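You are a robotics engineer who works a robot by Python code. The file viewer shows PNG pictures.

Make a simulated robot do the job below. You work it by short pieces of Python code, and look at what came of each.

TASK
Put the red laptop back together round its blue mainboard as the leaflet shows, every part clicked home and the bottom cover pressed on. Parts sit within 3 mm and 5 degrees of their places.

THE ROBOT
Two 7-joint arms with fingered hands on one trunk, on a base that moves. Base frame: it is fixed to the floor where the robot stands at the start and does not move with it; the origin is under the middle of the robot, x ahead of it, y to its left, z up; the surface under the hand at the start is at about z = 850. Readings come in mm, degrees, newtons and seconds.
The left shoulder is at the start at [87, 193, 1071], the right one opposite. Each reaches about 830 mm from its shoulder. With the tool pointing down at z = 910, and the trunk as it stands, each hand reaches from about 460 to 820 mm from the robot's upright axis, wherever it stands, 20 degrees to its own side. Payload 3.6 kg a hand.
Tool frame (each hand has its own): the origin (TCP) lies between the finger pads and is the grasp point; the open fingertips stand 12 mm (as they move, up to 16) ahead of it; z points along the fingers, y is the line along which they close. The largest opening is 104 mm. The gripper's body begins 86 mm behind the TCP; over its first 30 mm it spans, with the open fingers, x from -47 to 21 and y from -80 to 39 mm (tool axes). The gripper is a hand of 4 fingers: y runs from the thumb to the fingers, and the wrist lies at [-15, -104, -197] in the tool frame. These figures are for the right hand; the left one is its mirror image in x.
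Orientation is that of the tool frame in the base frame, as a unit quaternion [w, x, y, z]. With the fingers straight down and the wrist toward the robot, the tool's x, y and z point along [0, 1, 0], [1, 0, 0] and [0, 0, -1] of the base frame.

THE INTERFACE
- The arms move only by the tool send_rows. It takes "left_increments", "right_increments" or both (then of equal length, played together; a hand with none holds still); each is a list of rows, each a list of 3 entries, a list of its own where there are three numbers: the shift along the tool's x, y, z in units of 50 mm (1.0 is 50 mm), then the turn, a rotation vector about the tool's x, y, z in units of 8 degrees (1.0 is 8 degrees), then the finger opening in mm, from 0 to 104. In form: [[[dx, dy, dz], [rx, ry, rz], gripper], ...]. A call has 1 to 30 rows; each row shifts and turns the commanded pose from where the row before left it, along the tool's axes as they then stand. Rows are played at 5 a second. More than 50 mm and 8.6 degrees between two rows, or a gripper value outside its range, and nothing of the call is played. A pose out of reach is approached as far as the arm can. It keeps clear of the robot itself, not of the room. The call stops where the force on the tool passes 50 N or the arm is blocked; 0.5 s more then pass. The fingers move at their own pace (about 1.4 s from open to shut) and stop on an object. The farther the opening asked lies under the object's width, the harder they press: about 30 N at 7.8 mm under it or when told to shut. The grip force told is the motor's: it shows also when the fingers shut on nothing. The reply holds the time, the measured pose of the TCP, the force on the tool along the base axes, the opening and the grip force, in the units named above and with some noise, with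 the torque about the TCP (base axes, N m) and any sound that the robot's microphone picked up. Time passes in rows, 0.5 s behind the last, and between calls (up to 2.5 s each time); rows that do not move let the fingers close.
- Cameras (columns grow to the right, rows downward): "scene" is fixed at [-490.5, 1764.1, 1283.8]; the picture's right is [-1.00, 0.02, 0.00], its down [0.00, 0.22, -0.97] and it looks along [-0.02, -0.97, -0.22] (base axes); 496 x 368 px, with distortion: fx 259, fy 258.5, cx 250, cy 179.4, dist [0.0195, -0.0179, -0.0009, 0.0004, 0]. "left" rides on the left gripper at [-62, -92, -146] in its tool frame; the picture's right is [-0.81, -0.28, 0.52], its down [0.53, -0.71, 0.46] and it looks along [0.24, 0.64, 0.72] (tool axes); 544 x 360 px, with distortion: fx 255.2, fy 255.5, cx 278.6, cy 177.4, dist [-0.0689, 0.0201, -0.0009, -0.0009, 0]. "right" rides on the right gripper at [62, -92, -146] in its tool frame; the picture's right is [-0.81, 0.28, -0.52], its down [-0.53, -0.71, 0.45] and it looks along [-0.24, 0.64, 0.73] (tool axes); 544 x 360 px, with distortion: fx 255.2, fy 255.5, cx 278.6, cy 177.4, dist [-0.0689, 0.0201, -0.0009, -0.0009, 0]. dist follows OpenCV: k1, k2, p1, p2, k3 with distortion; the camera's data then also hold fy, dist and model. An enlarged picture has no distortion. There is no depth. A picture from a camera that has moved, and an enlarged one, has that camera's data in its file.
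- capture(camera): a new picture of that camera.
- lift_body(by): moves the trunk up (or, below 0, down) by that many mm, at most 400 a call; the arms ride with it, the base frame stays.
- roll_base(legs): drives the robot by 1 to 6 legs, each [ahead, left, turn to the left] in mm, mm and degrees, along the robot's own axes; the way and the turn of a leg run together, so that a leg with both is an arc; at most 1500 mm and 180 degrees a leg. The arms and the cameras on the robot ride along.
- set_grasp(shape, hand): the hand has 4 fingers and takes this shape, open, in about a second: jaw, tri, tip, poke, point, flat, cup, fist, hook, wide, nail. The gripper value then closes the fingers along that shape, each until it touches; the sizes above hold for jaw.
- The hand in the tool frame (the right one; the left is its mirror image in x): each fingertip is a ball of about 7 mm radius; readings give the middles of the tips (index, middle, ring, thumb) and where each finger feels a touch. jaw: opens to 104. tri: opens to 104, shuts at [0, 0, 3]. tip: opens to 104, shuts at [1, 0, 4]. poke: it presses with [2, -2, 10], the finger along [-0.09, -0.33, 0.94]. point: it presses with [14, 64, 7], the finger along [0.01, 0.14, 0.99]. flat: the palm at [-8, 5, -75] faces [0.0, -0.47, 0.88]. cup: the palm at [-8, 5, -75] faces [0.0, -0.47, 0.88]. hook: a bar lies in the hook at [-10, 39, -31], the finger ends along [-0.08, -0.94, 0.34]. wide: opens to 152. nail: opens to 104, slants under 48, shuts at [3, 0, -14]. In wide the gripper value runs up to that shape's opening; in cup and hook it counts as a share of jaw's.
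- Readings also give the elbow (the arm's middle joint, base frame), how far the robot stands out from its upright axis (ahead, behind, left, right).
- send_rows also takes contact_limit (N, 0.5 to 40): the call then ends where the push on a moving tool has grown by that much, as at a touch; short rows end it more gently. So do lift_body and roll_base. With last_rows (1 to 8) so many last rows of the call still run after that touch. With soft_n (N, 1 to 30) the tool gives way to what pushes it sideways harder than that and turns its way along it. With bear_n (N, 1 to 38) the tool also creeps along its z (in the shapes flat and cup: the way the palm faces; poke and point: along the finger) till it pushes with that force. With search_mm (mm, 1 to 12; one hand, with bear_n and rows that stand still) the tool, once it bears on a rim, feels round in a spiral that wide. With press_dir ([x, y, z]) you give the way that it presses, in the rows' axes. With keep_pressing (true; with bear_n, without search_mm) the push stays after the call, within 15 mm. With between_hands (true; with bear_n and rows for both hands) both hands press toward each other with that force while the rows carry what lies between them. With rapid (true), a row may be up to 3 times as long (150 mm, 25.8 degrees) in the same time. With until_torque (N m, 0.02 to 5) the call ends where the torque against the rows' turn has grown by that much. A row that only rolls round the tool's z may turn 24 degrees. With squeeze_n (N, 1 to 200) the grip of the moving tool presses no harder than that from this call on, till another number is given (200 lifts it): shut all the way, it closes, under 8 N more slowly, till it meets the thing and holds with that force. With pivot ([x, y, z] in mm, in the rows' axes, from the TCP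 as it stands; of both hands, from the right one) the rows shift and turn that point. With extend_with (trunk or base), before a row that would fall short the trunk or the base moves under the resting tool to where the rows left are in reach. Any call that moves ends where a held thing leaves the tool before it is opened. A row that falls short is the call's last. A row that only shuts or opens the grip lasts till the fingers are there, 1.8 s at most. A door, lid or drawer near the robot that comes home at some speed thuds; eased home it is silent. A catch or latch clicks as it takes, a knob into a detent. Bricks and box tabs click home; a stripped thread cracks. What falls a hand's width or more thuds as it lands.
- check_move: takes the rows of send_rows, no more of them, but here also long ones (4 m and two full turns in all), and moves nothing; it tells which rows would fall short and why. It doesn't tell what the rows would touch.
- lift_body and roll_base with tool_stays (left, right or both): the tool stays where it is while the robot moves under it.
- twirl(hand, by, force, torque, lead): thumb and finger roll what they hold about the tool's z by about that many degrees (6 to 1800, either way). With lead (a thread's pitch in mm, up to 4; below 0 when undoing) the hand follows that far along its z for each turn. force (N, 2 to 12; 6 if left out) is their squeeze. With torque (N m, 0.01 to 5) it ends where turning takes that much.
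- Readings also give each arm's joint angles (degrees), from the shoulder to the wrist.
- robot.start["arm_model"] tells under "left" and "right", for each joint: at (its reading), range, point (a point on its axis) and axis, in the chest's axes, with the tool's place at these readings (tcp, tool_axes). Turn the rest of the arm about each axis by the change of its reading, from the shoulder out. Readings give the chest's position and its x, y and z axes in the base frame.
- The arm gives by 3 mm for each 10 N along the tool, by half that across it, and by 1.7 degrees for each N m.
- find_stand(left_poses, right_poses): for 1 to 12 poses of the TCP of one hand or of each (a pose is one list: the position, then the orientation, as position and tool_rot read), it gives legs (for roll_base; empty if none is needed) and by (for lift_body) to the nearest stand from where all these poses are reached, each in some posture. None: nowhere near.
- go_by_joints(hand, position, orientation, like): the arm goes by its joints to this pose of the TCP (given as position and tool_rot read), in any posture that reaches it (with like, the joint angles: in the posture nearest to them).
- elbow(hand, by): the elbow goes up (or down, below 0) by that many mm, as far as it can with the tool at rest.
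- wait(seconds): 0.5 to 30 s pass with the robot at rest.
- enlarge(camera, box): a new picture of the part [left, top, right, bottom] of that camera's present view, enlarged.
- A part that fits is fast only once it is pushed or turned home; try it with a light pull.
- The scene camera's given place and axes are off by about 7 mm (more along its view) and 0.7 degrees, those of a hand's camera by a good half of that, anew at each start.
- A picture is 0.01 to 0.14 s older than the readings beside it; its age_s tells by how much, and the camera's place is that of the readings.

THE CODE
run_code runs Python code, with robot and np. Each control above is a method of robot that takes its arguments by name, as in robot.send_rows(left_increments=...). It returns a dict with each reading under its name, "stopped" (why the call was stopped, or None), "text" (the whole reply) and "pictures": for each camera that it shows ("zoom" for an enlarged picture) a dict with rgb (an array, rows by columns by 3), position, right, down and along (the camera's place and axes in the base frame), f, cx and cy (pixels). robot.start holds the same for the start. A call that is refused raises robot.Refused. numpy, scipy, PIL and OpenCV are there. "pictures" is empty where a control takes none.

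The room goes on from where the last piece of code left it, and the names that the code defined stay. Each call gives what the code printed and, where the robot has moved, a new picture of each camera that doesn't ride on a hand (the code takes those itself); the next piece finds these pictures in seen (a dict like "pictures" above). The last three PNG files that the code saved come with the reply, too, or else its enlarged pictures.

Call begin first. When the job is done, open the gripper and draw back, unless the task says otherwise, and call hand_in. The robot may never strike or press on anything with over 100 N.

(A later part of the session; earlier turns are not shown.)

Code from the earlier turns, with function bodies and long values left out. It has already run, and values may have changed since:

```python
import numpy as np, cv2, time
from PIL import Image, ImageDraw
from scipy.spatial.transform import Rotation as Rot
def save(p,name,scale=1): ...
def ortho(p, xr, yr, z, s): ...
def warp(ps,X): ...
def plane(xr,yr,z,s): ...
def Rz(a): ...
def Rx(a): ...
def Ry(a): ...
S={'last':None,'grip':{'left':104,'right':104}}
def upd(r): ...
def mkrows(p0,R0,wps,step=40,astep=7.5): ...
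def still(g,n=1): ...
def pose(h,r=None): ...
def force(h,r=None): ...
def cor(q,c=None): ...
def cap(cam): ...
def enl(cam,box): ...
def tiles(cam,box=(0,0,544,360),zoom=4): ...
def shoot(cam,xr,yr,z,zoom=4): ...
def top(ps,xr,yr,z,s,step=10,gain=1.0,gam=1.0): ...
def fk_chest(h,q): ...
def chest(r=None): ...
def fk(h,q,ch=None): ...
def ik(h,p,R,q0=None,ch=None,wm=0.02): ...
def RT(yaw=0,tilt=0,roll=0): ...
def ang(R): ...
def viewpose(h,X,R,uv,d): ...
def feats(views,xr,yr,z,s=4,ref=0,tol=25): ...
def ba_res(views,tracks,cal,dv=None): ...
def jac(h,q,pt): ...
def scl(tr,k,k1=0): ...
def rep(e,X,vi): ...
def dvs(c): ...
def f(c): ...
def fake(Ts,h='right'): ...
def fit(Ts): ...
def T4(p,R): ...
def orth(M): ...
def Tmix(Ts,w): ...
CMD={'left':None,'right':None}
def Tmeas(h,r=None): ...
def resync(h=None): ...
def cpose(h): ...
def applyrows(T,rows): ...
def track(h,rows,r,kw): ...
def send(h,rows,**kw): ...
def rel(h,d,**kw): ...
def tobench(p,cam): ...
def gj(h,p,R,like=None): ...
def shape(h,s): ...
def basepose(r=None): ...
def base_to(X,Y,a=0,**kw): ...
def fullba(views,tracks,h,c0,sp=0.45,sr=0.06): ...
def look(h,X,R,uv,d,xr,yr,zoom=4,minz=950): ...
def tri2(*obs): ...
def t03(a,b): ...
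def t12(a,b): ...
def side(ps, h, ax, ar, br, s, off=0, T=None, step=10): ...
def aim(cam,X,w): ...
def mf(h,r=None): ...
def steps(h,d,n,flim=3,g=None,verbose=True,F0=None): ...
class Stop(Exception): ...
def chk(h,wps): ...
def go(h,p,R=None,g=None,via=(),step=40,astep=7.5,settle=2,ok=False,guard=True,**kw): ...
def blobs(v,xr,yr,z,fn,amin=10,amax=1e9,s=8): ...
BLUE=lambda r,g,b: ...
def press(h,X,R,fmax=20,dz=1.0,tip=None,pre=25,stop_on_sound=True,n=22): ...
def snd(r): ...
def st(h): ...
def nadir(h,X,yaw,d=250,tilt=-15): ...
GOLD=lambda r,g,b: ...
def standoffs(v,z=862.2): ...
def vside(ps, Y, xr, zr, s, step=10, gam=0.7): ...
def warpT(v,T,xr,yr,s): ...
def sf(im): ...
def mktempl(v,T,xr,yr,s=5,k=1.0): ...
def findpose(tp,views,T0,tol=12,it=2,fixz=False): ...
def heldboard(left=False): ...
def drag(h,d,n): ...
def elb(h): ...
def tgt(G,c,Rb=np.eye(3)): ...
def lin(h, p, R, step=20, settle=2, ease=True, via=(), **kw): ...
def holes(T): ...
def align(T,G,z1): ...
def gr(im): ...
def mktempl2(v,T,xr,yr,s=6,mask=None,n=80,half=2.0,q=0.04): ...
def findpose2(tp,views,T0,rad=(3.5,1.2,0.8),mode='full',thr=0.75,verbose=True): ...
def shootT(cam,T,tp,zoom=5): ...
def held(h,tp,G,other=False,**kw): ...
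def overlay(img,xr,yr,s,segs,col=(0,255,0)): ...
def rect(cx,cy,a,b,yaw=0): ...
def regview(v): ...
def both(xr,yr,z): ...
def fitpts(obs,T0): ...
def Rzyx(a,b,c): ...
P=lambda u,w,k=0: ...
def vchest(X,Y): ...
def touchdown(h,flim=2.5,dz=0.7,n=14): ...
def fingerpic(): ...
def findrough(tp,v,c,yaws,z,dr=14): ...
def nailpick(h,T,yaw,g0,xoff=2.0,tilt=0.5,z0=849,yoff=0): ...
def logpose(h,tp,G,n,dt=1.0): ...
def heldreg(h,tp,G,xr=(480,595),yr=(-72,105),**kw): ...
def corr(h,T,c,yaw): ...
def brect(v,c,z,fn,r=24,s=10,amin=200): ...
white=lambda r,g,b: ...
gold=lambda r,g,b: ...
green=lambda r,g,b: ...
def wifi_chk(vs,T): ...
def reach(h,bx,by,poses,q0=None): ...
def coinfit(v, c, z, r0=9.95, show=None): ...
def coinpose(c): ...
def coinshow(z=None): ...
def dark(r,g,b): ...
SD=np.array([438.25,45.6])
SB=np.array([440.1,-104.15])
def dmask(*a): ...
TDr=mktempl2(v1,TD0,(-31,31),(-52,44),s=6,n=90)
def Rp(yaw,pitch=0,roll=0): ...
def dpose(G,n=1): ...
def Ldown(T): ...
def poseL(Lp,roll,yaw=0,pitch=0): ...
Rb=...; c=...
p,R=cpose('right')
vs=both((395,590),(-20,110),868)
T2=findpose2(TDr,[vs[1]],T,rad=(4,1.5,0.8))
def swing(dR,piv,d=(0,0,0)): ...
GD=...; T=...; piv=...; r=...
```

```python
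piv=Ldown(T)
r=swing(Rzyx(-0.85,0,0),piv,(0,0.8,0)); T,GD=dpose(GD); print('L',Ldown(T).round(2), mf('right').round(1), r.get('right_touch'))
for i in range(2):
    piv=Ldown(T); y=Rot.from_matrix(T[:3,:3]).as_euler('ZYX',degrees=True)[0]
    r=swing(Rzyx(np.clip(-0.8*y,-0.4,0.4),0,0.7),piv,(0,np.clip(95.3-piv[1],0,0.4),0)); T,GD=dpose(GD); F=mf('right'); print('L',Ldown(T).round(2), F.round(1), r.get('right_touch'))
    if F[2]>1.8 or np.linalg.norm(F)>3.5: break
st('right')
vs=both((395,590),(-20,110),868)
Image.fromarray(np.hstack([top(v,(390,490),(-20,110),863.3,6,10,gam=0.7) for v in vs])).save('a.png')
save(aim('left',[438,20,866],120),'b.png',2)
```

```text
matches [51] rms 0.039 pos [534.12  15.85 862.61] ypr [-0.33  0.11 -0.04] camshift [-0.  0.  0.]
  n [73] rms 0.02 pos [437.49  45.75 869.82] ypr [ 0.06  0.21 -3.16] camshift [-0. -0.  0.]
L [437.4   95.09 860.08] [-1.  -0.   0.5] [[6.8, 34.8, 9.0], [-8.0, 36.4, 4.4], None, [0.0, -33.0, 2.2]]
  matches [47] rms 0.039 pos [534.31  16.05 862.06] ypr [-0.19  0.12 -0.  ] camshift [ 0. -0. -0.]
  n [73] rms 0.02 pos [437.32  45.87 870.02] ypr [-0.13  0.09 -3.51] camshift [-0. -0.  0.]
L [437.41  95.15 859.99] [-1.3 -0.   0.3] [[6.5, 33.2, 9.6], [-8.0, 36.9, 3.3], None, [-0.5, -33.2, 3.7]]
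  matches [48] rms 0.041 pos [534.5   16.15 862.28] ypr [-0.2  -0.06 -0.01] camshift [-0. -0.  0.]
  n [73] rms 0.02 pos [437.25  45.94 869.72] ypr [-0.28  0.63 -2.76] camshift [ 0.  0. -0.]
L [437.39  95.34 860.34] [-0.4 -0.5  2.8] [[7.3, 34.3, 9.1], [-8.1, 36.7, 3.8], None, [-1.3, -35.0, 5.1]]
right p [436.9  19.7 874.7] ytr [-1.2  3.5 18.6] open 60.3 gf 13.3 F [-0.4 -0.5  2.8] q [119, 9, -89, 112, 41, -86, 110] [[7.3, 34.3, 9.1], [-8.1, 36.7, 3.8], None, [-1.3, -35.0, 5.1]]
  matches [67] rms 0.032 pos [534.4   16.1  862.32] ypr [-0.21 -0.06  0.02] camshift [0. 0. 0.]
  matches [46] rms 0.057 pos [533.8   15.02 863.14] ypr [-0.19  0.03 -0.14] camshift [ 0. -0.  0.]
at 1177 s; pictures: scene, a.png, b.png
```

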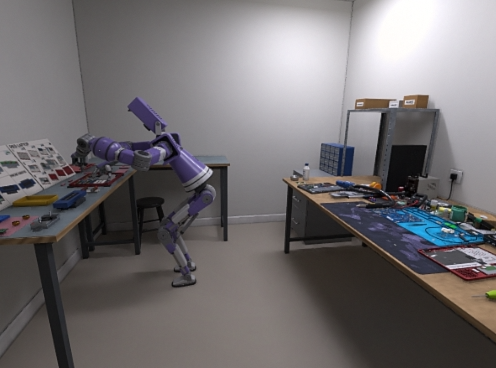

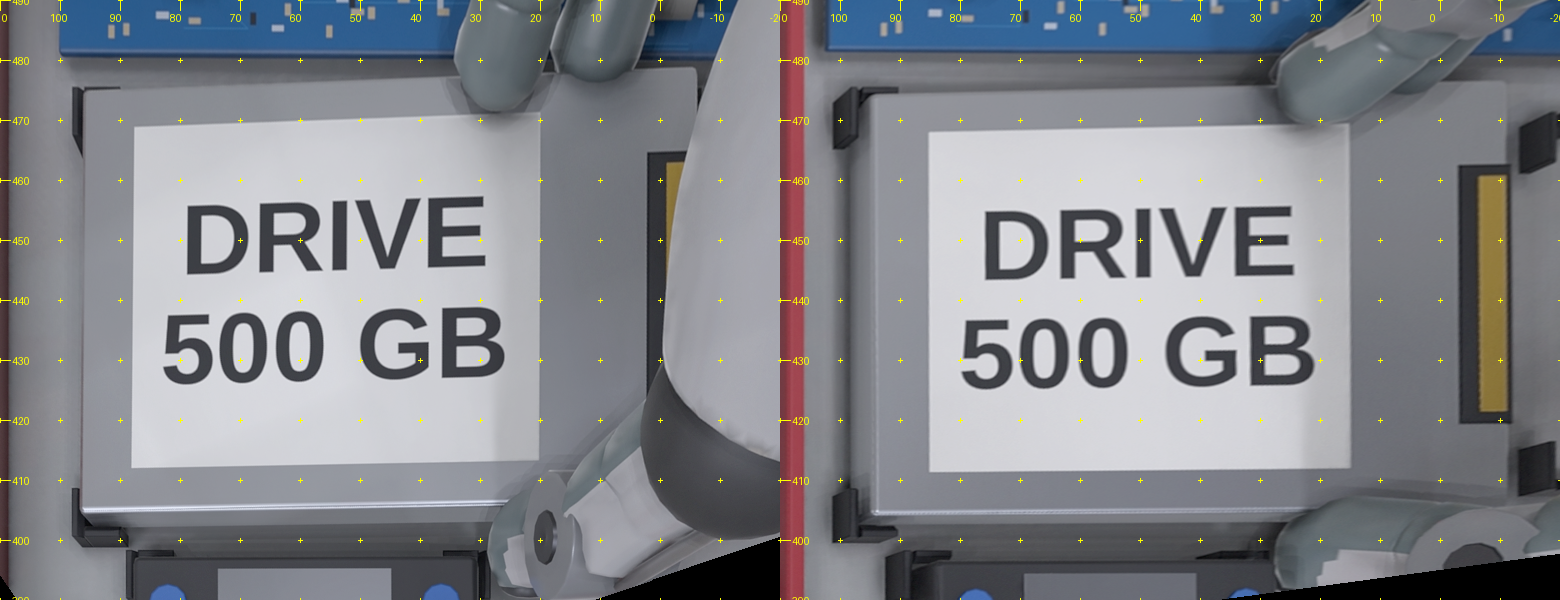

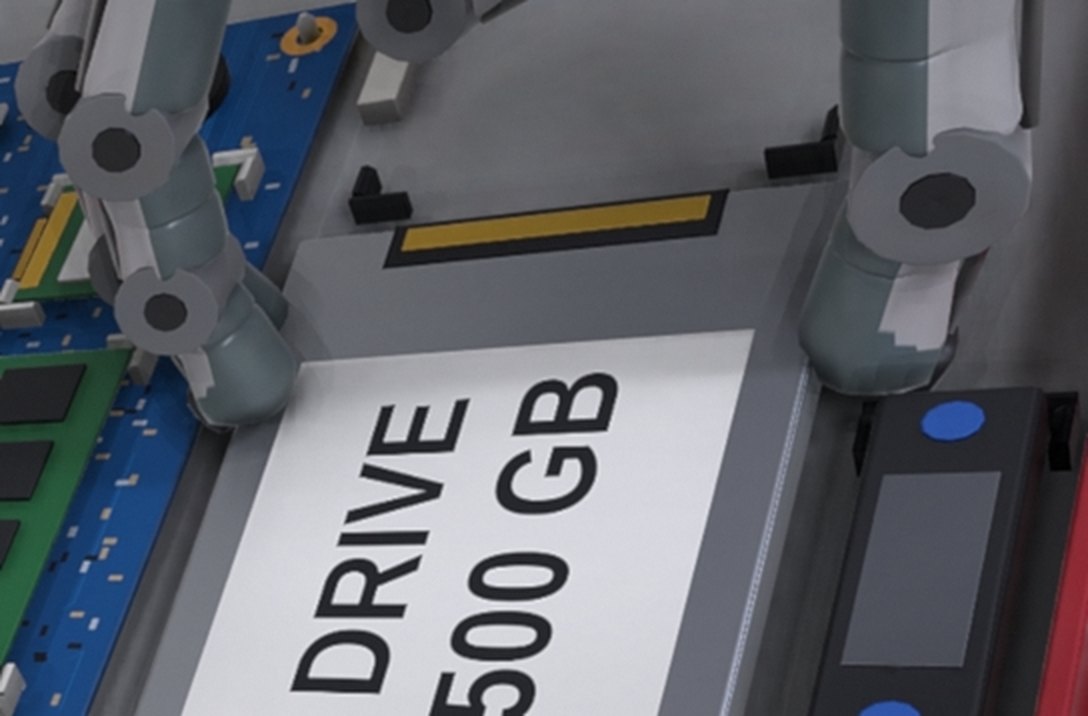

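```python
p,R=cpose('right')
r=go('right',p+[0.4,0,0.5],R,settle=2,ok=True); T,GD=dpose(GD); print(mf('right').round(1))
r=send('right',still(73,5)); S['grip']['right']=73; st('right'); print(snd(r))
T,_=dpose(GD)
p,R=cpose('right')
r=go('right',p+[0,-1.5,8],R,step=3,settle=1,ok=True); st('right')
r=go('right',p+[0,-8,30],R,g=78,step=10,settle=1,ok=True)
r=go('right',[470,-10,935],RT(5,-3),step=20,ok=True); st('right')
vs=both((395,590),(-20,110),868)
T=findpose2(TDr,[vs[0]],T4([437.5,45.6,867],np.eye(3)),rad=(4,1.5,0.8))
Image.fromarray(np.hstack([top(v,(390,490),(-20,110),865,6,10,gam=0.7) for v in vs])).save('a.png')
save(aim('left',[438,40,866],170),'b.png',2)
```

```text
matches [55] rms 0.05 pos [534.42  16.06 862.78] ypr [-0.27  0.04 -0.03] camshift [ 0.  0. -0.]
  n [73] rms 0.02 pos [437.35  45.83 869.69] ypr [-0.19  0.7  -2.67] camshift [-0. -0.  0.]
[-1.5 -0.4  2.2]
right p [436.1  19.2 872.9] ytr [-1.3  3.6 18.4] open 73.8 gf 0.0 F [-3.9  0.2  3.1] q [119, 9, -89, 112, 41, -87, 110] [None, [-13.2, 47.1, 11.3], None, [-5.8, -49.8, 11.3]]
[]
  matches [45] rms 0.042 pos [534.7   15.63 861.42] ypr [-0.23  0.04 -0.05] camshift [ 0. -0.  0.]
  n [73] rms 0.015 pos [436.97  45.49 866.93] ypr [-0.39 -0.07  0.11] camshift [ 0.  0. -0.]
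right p [439.4  17.9 882.3] ytr [-1.3  3.6 18.4] open 72.9 gf 0.1 F [-0.2 -0.3  0. ] q [119, 10, -88, 112, 42, -87, 110] 
right p [470.2 -10.6 934. ] ytr [ 5.2 -3.   0.1] open 77.3 gf 0.0 F [ 0.3 -0.  -0.4] q [130, 5, -84, 95, 62, -92, 84] 
  matches [148] rms 0.048 pos [533.68  15.49 862.01] ypr [-0.3  -0.01  0.09] camshift [ 0. -0. -0.]
  matches [60] rms 0.056 pos [533.75  15.32 863.93] ypr [-0.2  -0.04 -0.11] camshift [ 0. -0.  0.]
  n [79] rms 0.025 pos [437.51  45.66 867.51] ypr [-0.49 -0.02 -0.36] camshift [ 0. -0.  0.]
at 1184 s; pictures: scene, a.png, b.png
```

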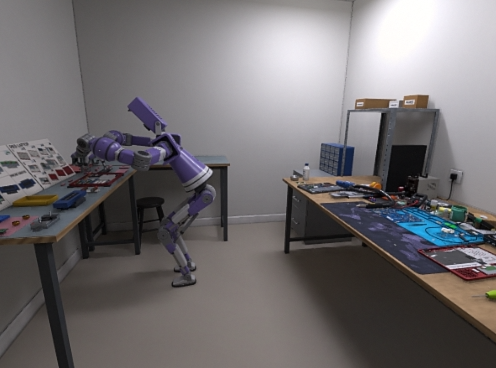

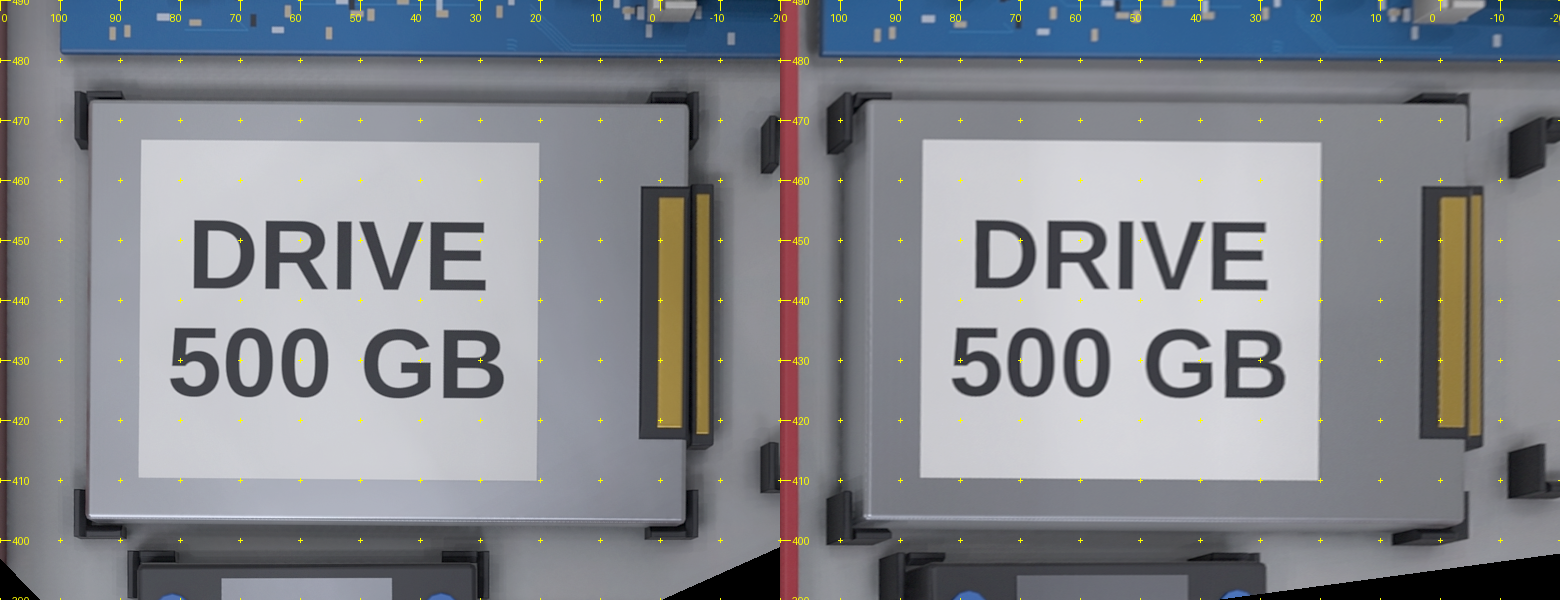

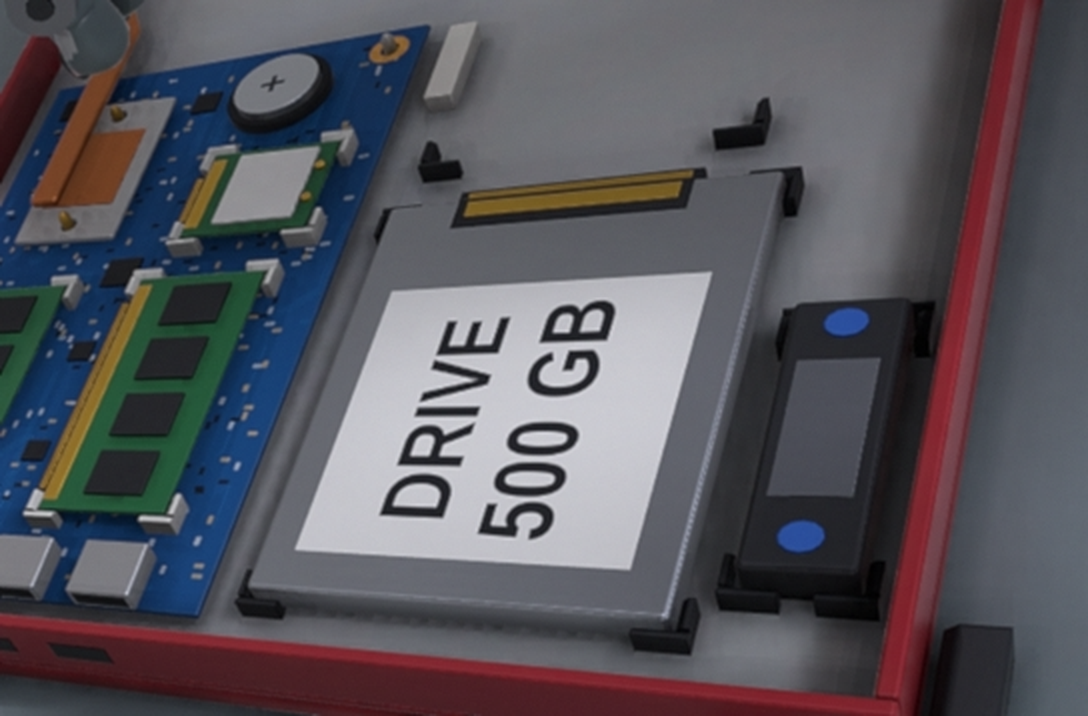

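```python
shape('right','poke')
h=press('right',[438,42,866.5],RT(10,3),fmax=18,tip=[3.5,2,11.5]); print(h); st('right')
```

```text
[] 0.0 [[1.3, 7.0, 5.0], [-8.6, -3.6, -42.1], [-24.5, -7.2, -52.3], [10.8, 1.2, -38.1]]
  z 868.3/868.0 [ 0.  -0.2 -0.3]  
  z 867.3/866.9 [ 0.  -0.4 -0.6]  
  z 866.3/864.9 [ 0.3 -0.2  0.5]  
  z 865.3/864.9 [0.6 0.1 2.4]  
  z 864.3/864.9 [1.1 0.2 4.2] ['heard: snap'] [5.1, 4.9, 10.7]
True
right p [436.3  36.7 902.5] ytr [9.9 3.1 0. ] open 0.0 gf 0.0 F [0.3 0.1 0.1] q [129, -1, -90, 100, 55, -91, 91]
at 1193 s; pictures: scene
```

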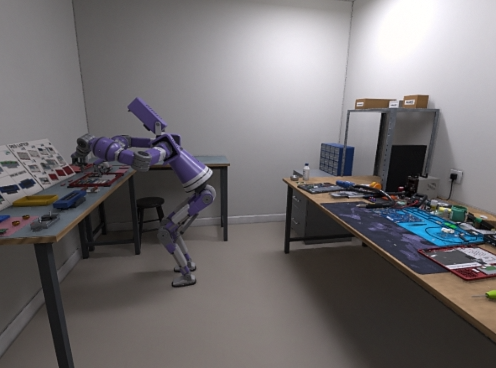

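```python
go('right',[470,-100,950],RT(10,0),step=30)
def reach2(h,bx,by,poses,q0=None):
    ch=vchest(bx,by); q=np.array(S['last'][h+'_joint angles'],float) if q0 is None else q0; out=[]
    for p,R in poses:
        q,e,m=ik(h,np.array(p,float),R,q,ch); out.append('%3d/%3d%s'%(m,q[3],'!' if e>1 else ' '))
    return ' '.join(out), q.round()
A=[([527,-326,870],RT(0)),([520,-326,900],RT(45)),([500,-300,900],RT(90)),([470,-250,900],RT(135)),([450,-180,900],RT(160)),([440,-104,900],RT(180)),([440,-104,868],RT(180))]
B=[([500,-250,930],RT(45)),([520,-300,930],RT(90)),([527,-326,920],RT(135)),([527,-326,870],RT(180)),([480,-280,900],RT(135)),([460,-200,900],RT(70)),([440,-104,868],RT(0))]
for nm,ps in (('A',A),('B',B)):
    print(nm)
    for bx in (-60,-20,20):
        for by in (-50,-130,-210,-290):
            print(bx,by,*reach2('right',bx,by,ps))
```

```text
A
-60 -50  37/106   49/ 91   29/ 74   19/ 67   16/ 69   12/ 64   16/ 64  [ 140.   10. -121.   65.  143.  -99. -135.]
-60 -130  34/109   45/ 98   34/ 81   22/ 69   17/ 64    9/ 51   12/ 51  [ 135.   -2. -115.   51.  142. -102. -131.]
-60 -210  35/108   43/100   37/ 83   23/ 66   16/ 53    0/ 18!   0/ 16! [ 126.  -23. -102.   17.  128. -115. -135.]
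-60 -290  34/103   44/ 99   41/ 81   23/ 58    8/ 28    0/ 26!   0/ 27! [ 125.  -23.  -90.   27.  119. -104. -125.]
-20 -50  27/116   41/102   32/ 87   22/ 82   20/ 83   18/ 79   21/ 79  [ 141.   16. -118.   79.  141.  -94. -128.]
-20 -130  24/119   35/108   37/ 93   23/ 83   22/ 79   16/ 67   19/ 68  [ 137.    4. -112.   68.  142.  -95. -123.]
-20 -210  25/118   32/111   42/ 95   24/ 81   22/ 70   11/ 48   12/ 49  [ 132.  -11. -109.   49.  140. -101. -122.]
-20 -290  30/112   34/109   45/ 93   24/ 73   18/ 54    0/ 32!   0/ 32! [ 124.  -23.  -90.   33.  121. -105. -119.]
20 -50  18/125   32/111   36/ 98   23/ 94   23/ 95   21/ 90   24/ 91  [ 141.   21. -114.   91.  139.  -90. -120.]
20 -130  15/128   25/118   39/104   24/ 95   24/ 91   21/ 80   24/ 80  [ 137.    9. -109.   81.  139.  -91. -115.]
20 -210  16/127   23/120   37/106   24/ 93   24/ 82   17/ 64   17/ 65  [ 133.   -5. -105.   65.  139.  -94. -114.]
20 -290  22/121   25/118   39/104   26/ 86   23/ 69    0/ 38!   0/ 38! [ 124.  -23.  -90.   39.  123. -106. -113.]
B
-60 -50  41/102   24/ 66    0/ 20    0/ 31!  17/ 61   26/104   19/124  [ 140.   35. -108.  125.   57.  -77.   97.]
-60 -130  38/105   29/ 73    7/ 37    0/ 24!  22/ 65   31/105   27/115  [ 142.   18. -110.  116.   62.  -77.  105.]
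-60 -210  40/103   35/ 76   12/ 39    0/ 20!  24/ 64   28/102   25/103  [ 144.    3. -110.  103.   68.  -75.  107.]
-60 -290  45/ 98   41/ 73   13/ 33    0/ 13!  24/ 57   29/ 95   13/ 86  [ 135.   -9. -101.   87.   64.  -83.  101.]
-20 -50  31/112   25/ 80   10/ 52    3/ 51   21/ 77   24/114   11/132  [ 141.   35. -108.  133.   57.  -81.  104.]
-20 -130  28/115   32/ 86   15/ 60    6/ 53   24/ 80   26/115   20/123  [ 142.   18. -108.  124.   61.  -82.  111.]
-20 -210  30/113   40/ 89   20/ 62    7/ 49   24/ 79   29/112   26/110  [ 142.    3. -106.  111.   66.  -82.  112.]
-20 -290  36/107   44/ 87   22/ 58    4/ 36   24/ 73   29/105   13/ 94  [133.  -9. -98.  94.  62. -90. 106.]
20 -50  22/121   30/ 92   15/ 70    8/ 69   24/ 89   20/123    3/140  [ 139.   35. -106.  141.   57.  -87.  110.]
20 -130  19/124   36/ 98   19/ 76   12/ 71   24/ 92   19/124   13/130  [ 140.   17. -105.  130.   61.  -88.  117.]
20 -210  21/122   43/100   23/ 77   14/ 67   24/ 91   22/121   25/117  [ 140.    2. -103.  117.   65.  -88.  118.]
20 -290  27/116   45/ 98   24/ 74   13/ 59   24/ 86   29/114   12/100  [135. -11. -99. 100.  64. -92. 113.]
at 1195 s; pictures: scene
```

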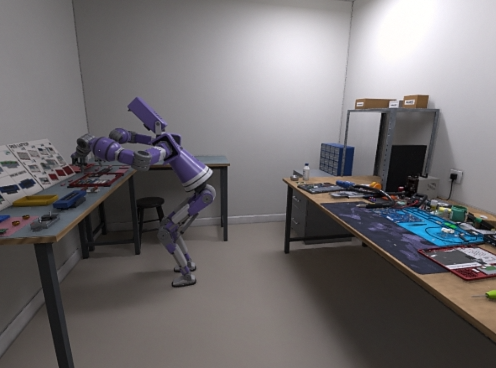

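```python
go('left',[450,150,985],RT(-45,10),step=35)
r=base_to(0,-95); print(basepose(), r['stopped'])
shape('right','tri')
go('right',[560,-370,955],RT(0,-5),g=74,step=30); st('right'); print(elb('right').round())
go('left',[540,-110,985],RT(-60,15),step=30); st('left')
xr,yr=(488,568),(-418,-234)
v1=shoot('right',xr,yr,869,4); v2=shoot('left',xr,yr,869,5)
Image.fromarray(np.vstack([top(v1,xr,yr,869,7,10,gam=0.6),top(v2,xr,yr,869,7,10,gam=0.6)])).save('a.png')
save(cap('right'),'b.png',2)
```

```text
[] (array([  -0.12926313, -100.03775933]), 0.3999999999999986)
(array([  -0.12926313, -100.03775933]), 0.3999999999999986) None
[] 94.5 [[7.8, 53.8, 4.5], [-8.2, 53.5, 3.3], [-24.7, -7.7, -54.8], [-0.3, -57.0, 1.9]]
right p [ 560.5 -370.3  954.6] ytr [-0.1 -5.3  0.3] open 74.6 gf 0.1 F [ 0.1 -0.4  0. ] q [129, 64, -80, 106, 75, -79, 43] 
[ 250. -556. 1091.]
left p [ 540.8 -110.5  985. ] ytr [-60.1  14.8   0.1] open 0.1 gf 0.0 F [-0.1  0.2  0. ] q [108, 33, -54, 107, 77, -68, 7]
at 1204 s; pictures: scene, a.png, b.png
```

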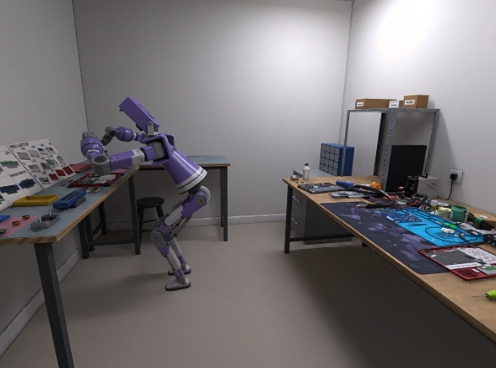

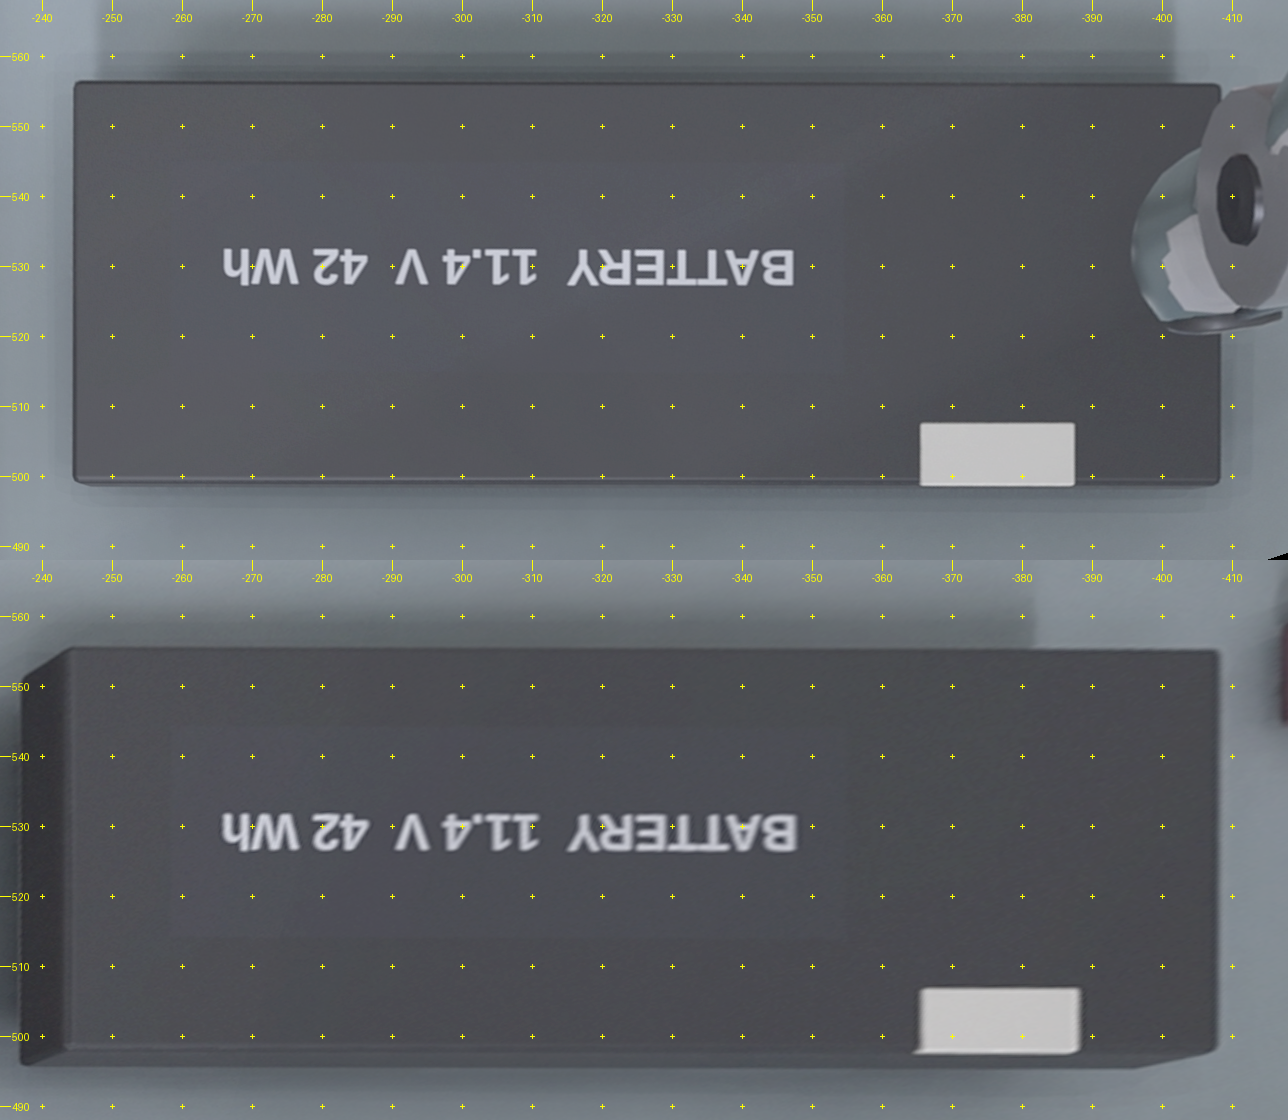

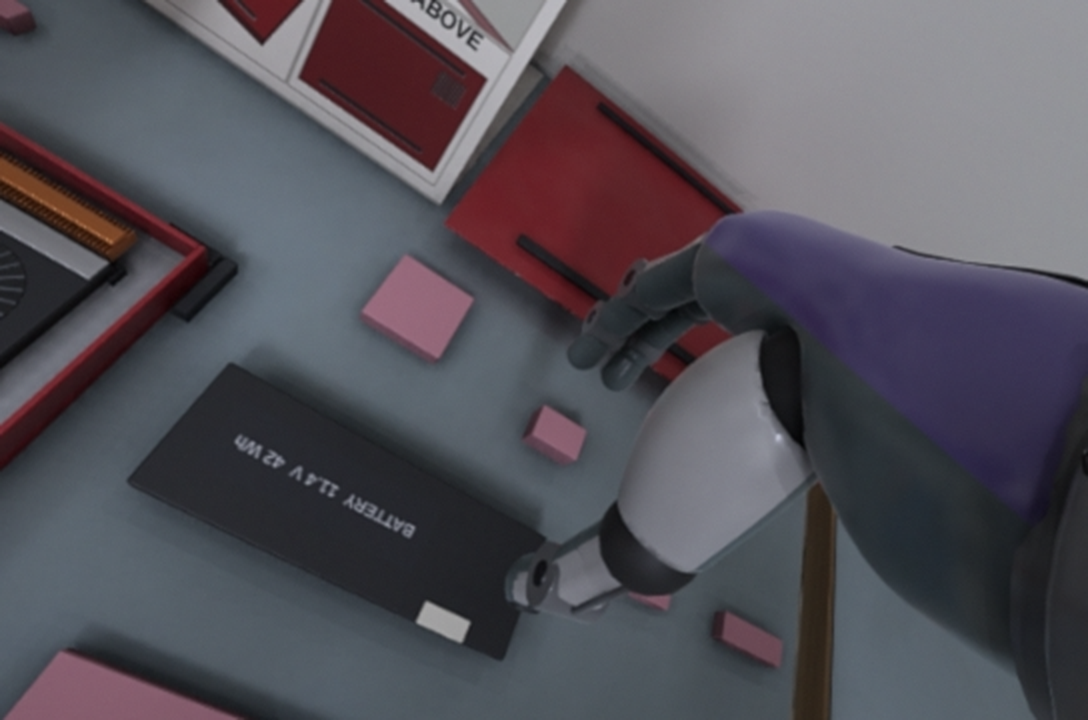

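```python
TT0=T4([527.8,-326.35,868.8],Rz(179.86))
TBt=mktempl2(v1,TT0,(-26,27.5),(-70,66),s=6,n=90,q=0.03)
print(len(TBt['pts'])); T=findpose2(TBt,[v1],TT0); T=findpose2(TBt,[v2],TT0)
R=RT(-0.14,0.3)
go('right',[527.8,-326.4,905],R,g=72,step=20); go('right',[527.8,-326.4,880],R,step=10,settle=4); st('right')
v=shootT('right',TT0,TBt,4); T=findpose2(TBt,[v],TT0); G=np.linalg.inv(v[0]['T'])@T; print(G[:3,3].round(2))
p,R=cpose('right'); d=R@(G[:3,3]-[0,0,1.0]); print(d)
if abs(d[2]+10)<3:
    go('right',p+d,R,step=4,settle=5)
    v=shootT('right',TT0,TBt,4); T=findpose2(TBt,[v],TT0); G=np.linalg.inv(v[0]['T'])@T; print(G[:3,3].round(2)); st('right')
save(aim('left',[527,-326,870],160),'a.png',2); save(cap('right'),'b.png',2)
```

```text
54
  n [54] rms 0.001 pos [ 527.8  -326.35  868.8 ] ypr [179.86  -0.    -0.  ] camshift [-0. -0. -0.]
  n [54] rms 0.023 pos [ 526.84 -326.09  869.34] ypr [179.84   0.     0.06] camshift [0. 0. 0.]
right p [ 528.4 -326.4  879.6] ytr [-0.1  0.3  0.1] open 71.7 gf 0.0 F [ 0.2  0.  -0.1] q [120, 67, -83, 123, 58, -73, 60] 
  n [52] rms 0.004 pos [ 527.66 -326.16  868.8 ] ypr [179.9    0.05   0.14] camshift [ 0. -0. -0.]
[ 0.18 -0.54 11.12]
[ -0.4816437    0.18770085 -10.11864847]
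  n [53] rms 0.01 pos [ 527.02 -325.95  868.68] ypr [179.88  -0.34   0.09] camshift [ 0. -0. -0.]
[ 0.32 -0.61  1.29]
right p [ 527.6 -326.3  870. ] ytr [-0.3  0.3  0.1] open 71.7 gf 0.0 F [0.1 0.  0.2] q [119, 67, -84, 123, 57, -72, 61]
at 1208 s; pictures: scene, a.png, b.png
```

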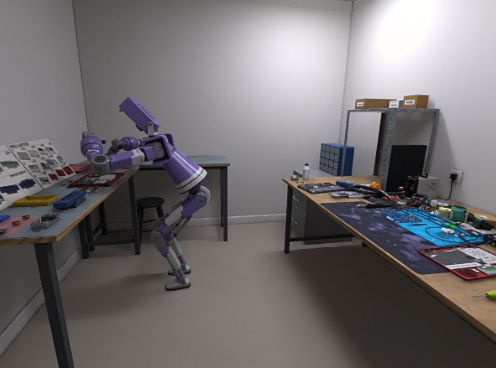

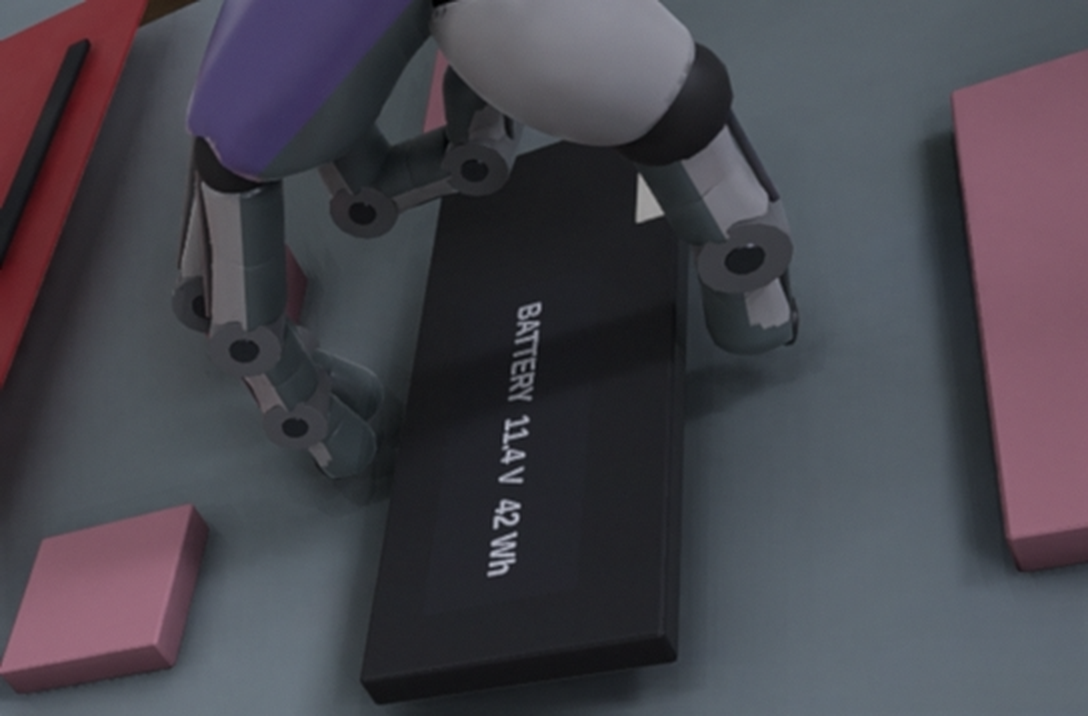

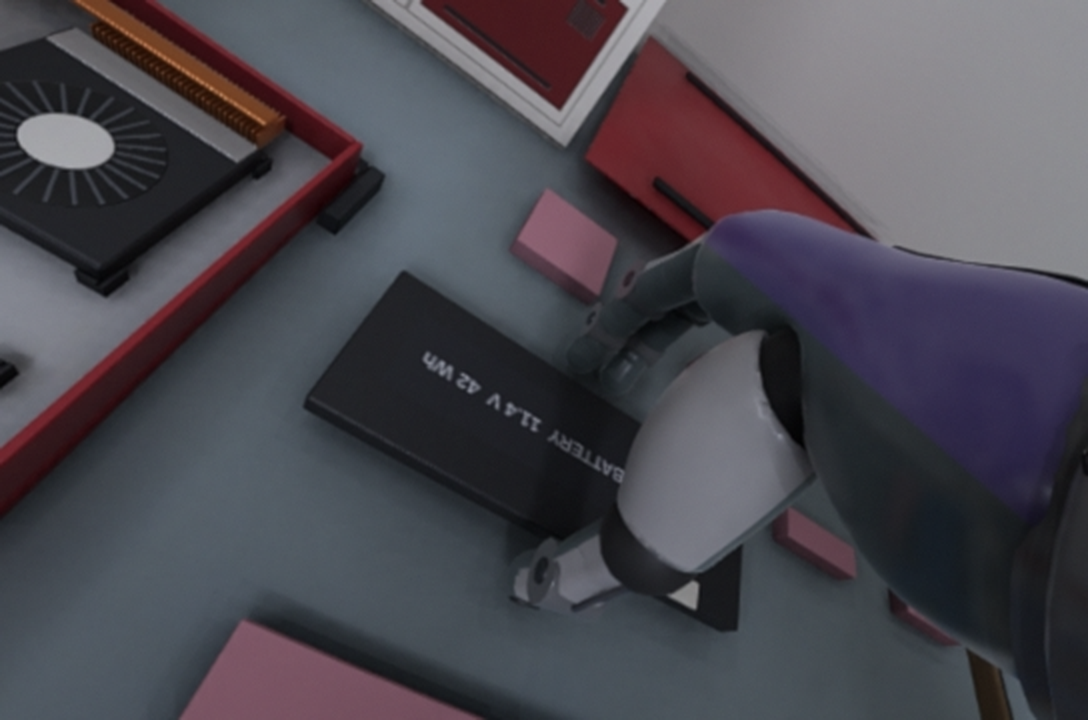

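```python
p,R=cpose('right'); go('right',p+[-0.3,0.2,-0.6],R,settle=3)
F0=mf('right',send('right',still(72,5)))
r=send('right',still(60,4)); r=send('right',still(49,6)); S['grip']['right']=49; st('right')
v=shootT('right',TT0,TBt,4); T=findpose2(TBt,[v],TT0); GT=np.linalg.inv(v[0]['T'])@T; print(GT[:3,3].round(2))
p,R=cpose('right')
r=go('right',p+[0,0,8],R,step=2,ok=True,settle=4); st('right'); print(r['stopped'],(mf('right')-F0).round(2))
GT=logpose('right',TBt,GT,5,dt=1.0)
save(aim('left',[527,-326,870],160),'a.png',1)
```

```text
right p [ 528.5 -325.   867.6] ytr [-0.3  0.3  0.1] open 52.1 gf 12.3 F [ 0.1 -0.1  0. ] q [118, 67, -84, 123, 56, -72, 61] [[7.7, 27.7, 4.0], [-8.8, 29.5, 4.5], None, [-0.5, -29.5, 2.9]]
  n [51] rms 0.006 pos [ 527.5  -326.67  868.61] ypr [-179.95   -0.24    0.08] camshift [-0.  0. -0.]
[-0.94 -0.12  0.02]
right p [ 527.2 -326.1  876.5] ytr [-0.1  0.3  0.1] open 51.8 gf 9.9 F [-0.  -0.2 -2. ] q [119, 67, -83, 123, 58, -73, 61] [[8.6, 29.5, 3.9], [-9.5, 27.4, 3.8], None, [0.5, -30.7, 3.3]]
None [-0.4  -0.26 -1.81]
1215.4 [-0.5 -0.2  0.6] [179.5  -0.9   0.5] 51.8 9.9 [[8.6, 29.5, 3.9], [-9.5, 27.4, 3.8], None, [0.5, -30.7, 3.3]]
1216.4 [-0.5 -0.2  0.6] [179.6  -0.9   0.5] 51.8 10.0 [[8.5, 28.0, 3.3], [-9.1, 28.2, 4.1], None, [1.3, -30.5, 2.5]]
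1217.4 [-0.8 -0.1  0.6] [-179.9   -1.     0.4] 51.7 9.9 [[9.3, 28.0, 4.3], [-9.1, 28.9, 3.3], None, [-0.2, -29.2, 4.0]]
1218.4 [-0.8 -0.1  0.6] [-179.9   -1.     0.4] 51.7 10.3 [[9.7, 28.3, 4.7], [-8.4, 28.7, 4.3], None, [0.6, -29.0, 3.0]]
1219.4 [-0.8 -0.1  0.6] [-179.9   -1.     0.4] 51.7 9.9 [[9.0, 27.9, 4.1], [-8.9, 28.9, 4.5], None, [0.5, -29.1, 3.1]]
at 1220 s; pictures: scene, a.png
```

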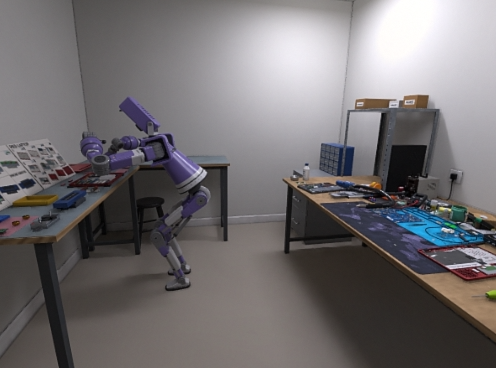

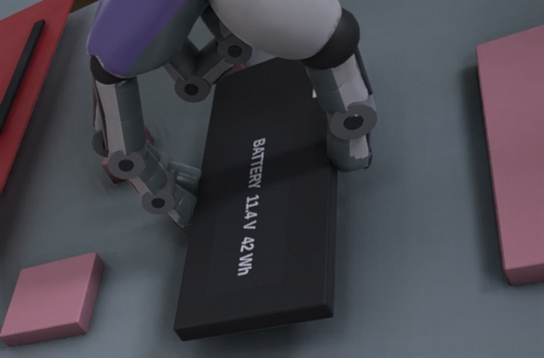

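```python
go('left',[480,130,985],RT(-55,10),step=35); st('left')
for p,R in [([524,-326,892],RT(0,0.3)),([505,-320,892],RT(60,0.3)),([478,-290,892],RT(120,0.3)),([455,-220,892],RT(165,0.3))]:
    q,e,m=ik('right',np.array(p,float),R); print(p,round(e,1),round(m),q.round())
    if e>1 or q[3]<30: break
    r=lin('right',p,R,step=18,settle=1); print(r['stopped'], elb('right').round()); GT=logpose('right',TBt,GT,1,dt=0.5)
    if r['stopped'] or not S['last'].get('right_touch'): break
st('right')
save(cap('right'),'a.png',2); save(cap('left'),'b.png',2)
```

```text
left p [479.2 130.6 985.3] ytr [-54.9  10.1  -0.2] open 0.1 gf 0.0 F [ 0.1  0.4 -0.1] q [95, 72, -37, 114, 105, -70, -16] 
[524, -326, 892] 0.0 20 [121.  68. -82. 124.  60. -75.  60.]
None [ 239. -568. 1063.]
1223.4 [-0.9 -0.1  0.6] [-179.9   -1.     0.4] 51.7 10.2 [[9.3, 28.0, 4.1], [-8.9, 29.6, 4.9], None, [-0.1, -29.0, 2.7]]
[505, -320, 892] 0.0 35 [114.  70. -74. 109. 103. -63. -25.]
None [ 222. -574. 1058.]
1227.2 [-0.6 -0.5  0.7] [179.8  -0.6   0.9] 51.3 9.9 [[8.1, 27.6, 3.5], [-7.4, 27.7, 3.9], None, [0.5, -29.4, 3.6]]
[478, -290, 892] 0.0 25 [120.  54. -81.  91. 125. -90. -81.]
None [ 297. -520. 1055.]
1230.8 [-0.9 -0.5  0.7] [-179.8   -0.4    0. ] 51.4 10.9 [[8.7, 27.5, 4.6], [-9.1, 28.1, 4.1], None, [-0.5, -30.3, 2.9]]
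[455, -220, 892] 0.0 18 [ 137.   34. -107.   87.  135.  -97. -114.]
None [ 361. -442. 1067.]
1233.6 [-0.3 -0.5  0.9] [179.8  -0.6  -1.2] 51.5 9.8 [[9.5, 27.8, 4.1], [-7.7, 28.1, 4.1], None, [0.7, -29.8, 2.5]]
right p [ 455.  -221.4  891.4] ytr [165.1   0.5   0. ] open 51.5 gf 9.6 F [ 0.4  0.1 -1.5] q [123, 35, -85, 87, 125, -107, -106] [[9.7, 28.1, 4.5], [-9.0, 28.2, 4.3], None, [0.7, -30.1, 2.4]]
at 1234 s; pictures: scene, a.png, b.png
```

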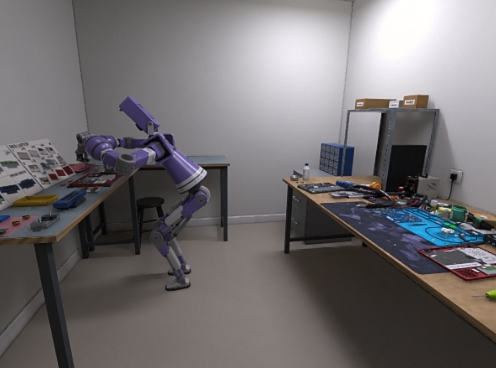

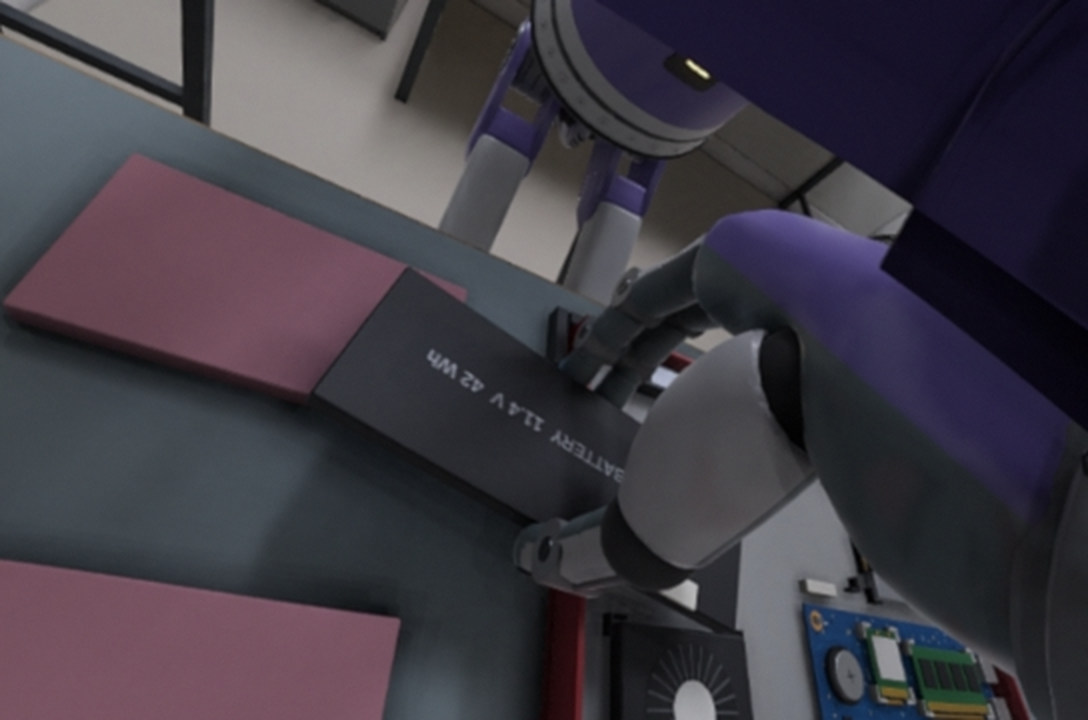

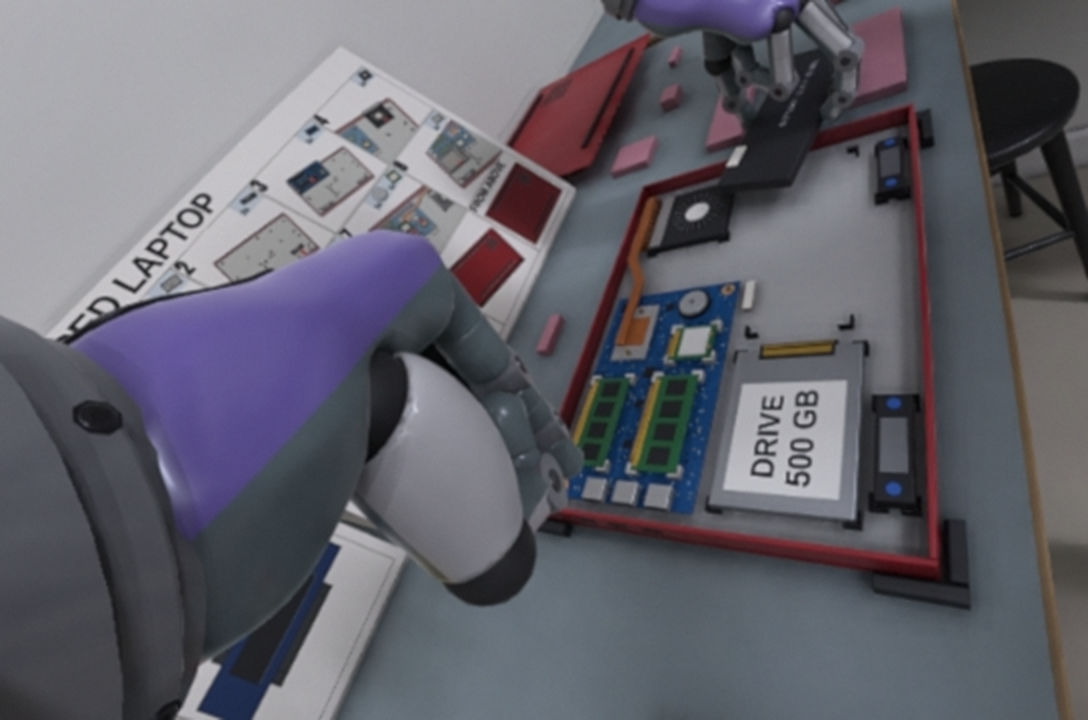

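```python
p,R=tgt(GT,[SB[0],SB[1],882],np.eye(3)); print(p.round(1),ang(R).round(1))
t=chk('right',[(p+[0,-20,9],R),(p,R),(p-[0,0,12],R)]); print(t)
if 'short' not in t or 'no row' in t.lower() or 'all' in t.lower():
    r=lin('right',p,R,step=18,via=[(p+[0,-20,9],R)],settle=3); print(r['stopped'], elb('right').round()); st('right')
    GT=logpose('right',TBt,GT,1,dt=0.5)
save(cap('right'),'a.png',2); save(cap('left'),'b.png',2)
```

```text
[ 439.6 -104.5  882.9] [-179.8    0.6   -1.2]
every row is in reach
right fingertips at the last pose, as now bent (base frame): [[419.0, -43.0, 867.0], [416.0, -26.0, 867.0], [451.0, -4.0, 937.0], [485.0, -23.0, 867.0]]
None [ 396. -341. 1073.]
right p [ 438.2 -104.3  882.3] ytr [-179.7    0.6   -1. ] open 51.4 gf 10.3 F [-0.3  0.2 -1.8] q [125, 16, -89, 80, 126, -105, -110] [[9.2, 27.7, 3.5], [-8.2, 28.1, 4.1], None, [0.4, -29.5, 3.5]]
1237.4 [-0.4 -0.6  0.8] [179.8  -0.5  -0.6] 51.4 10.3 [[9.2, 27.7, 3.5], [-8.2, 28.1, 4.1], None, [0.4, -29.5, 3.5]]
at 1238 s; pictures: scene, a.png, b.png
```

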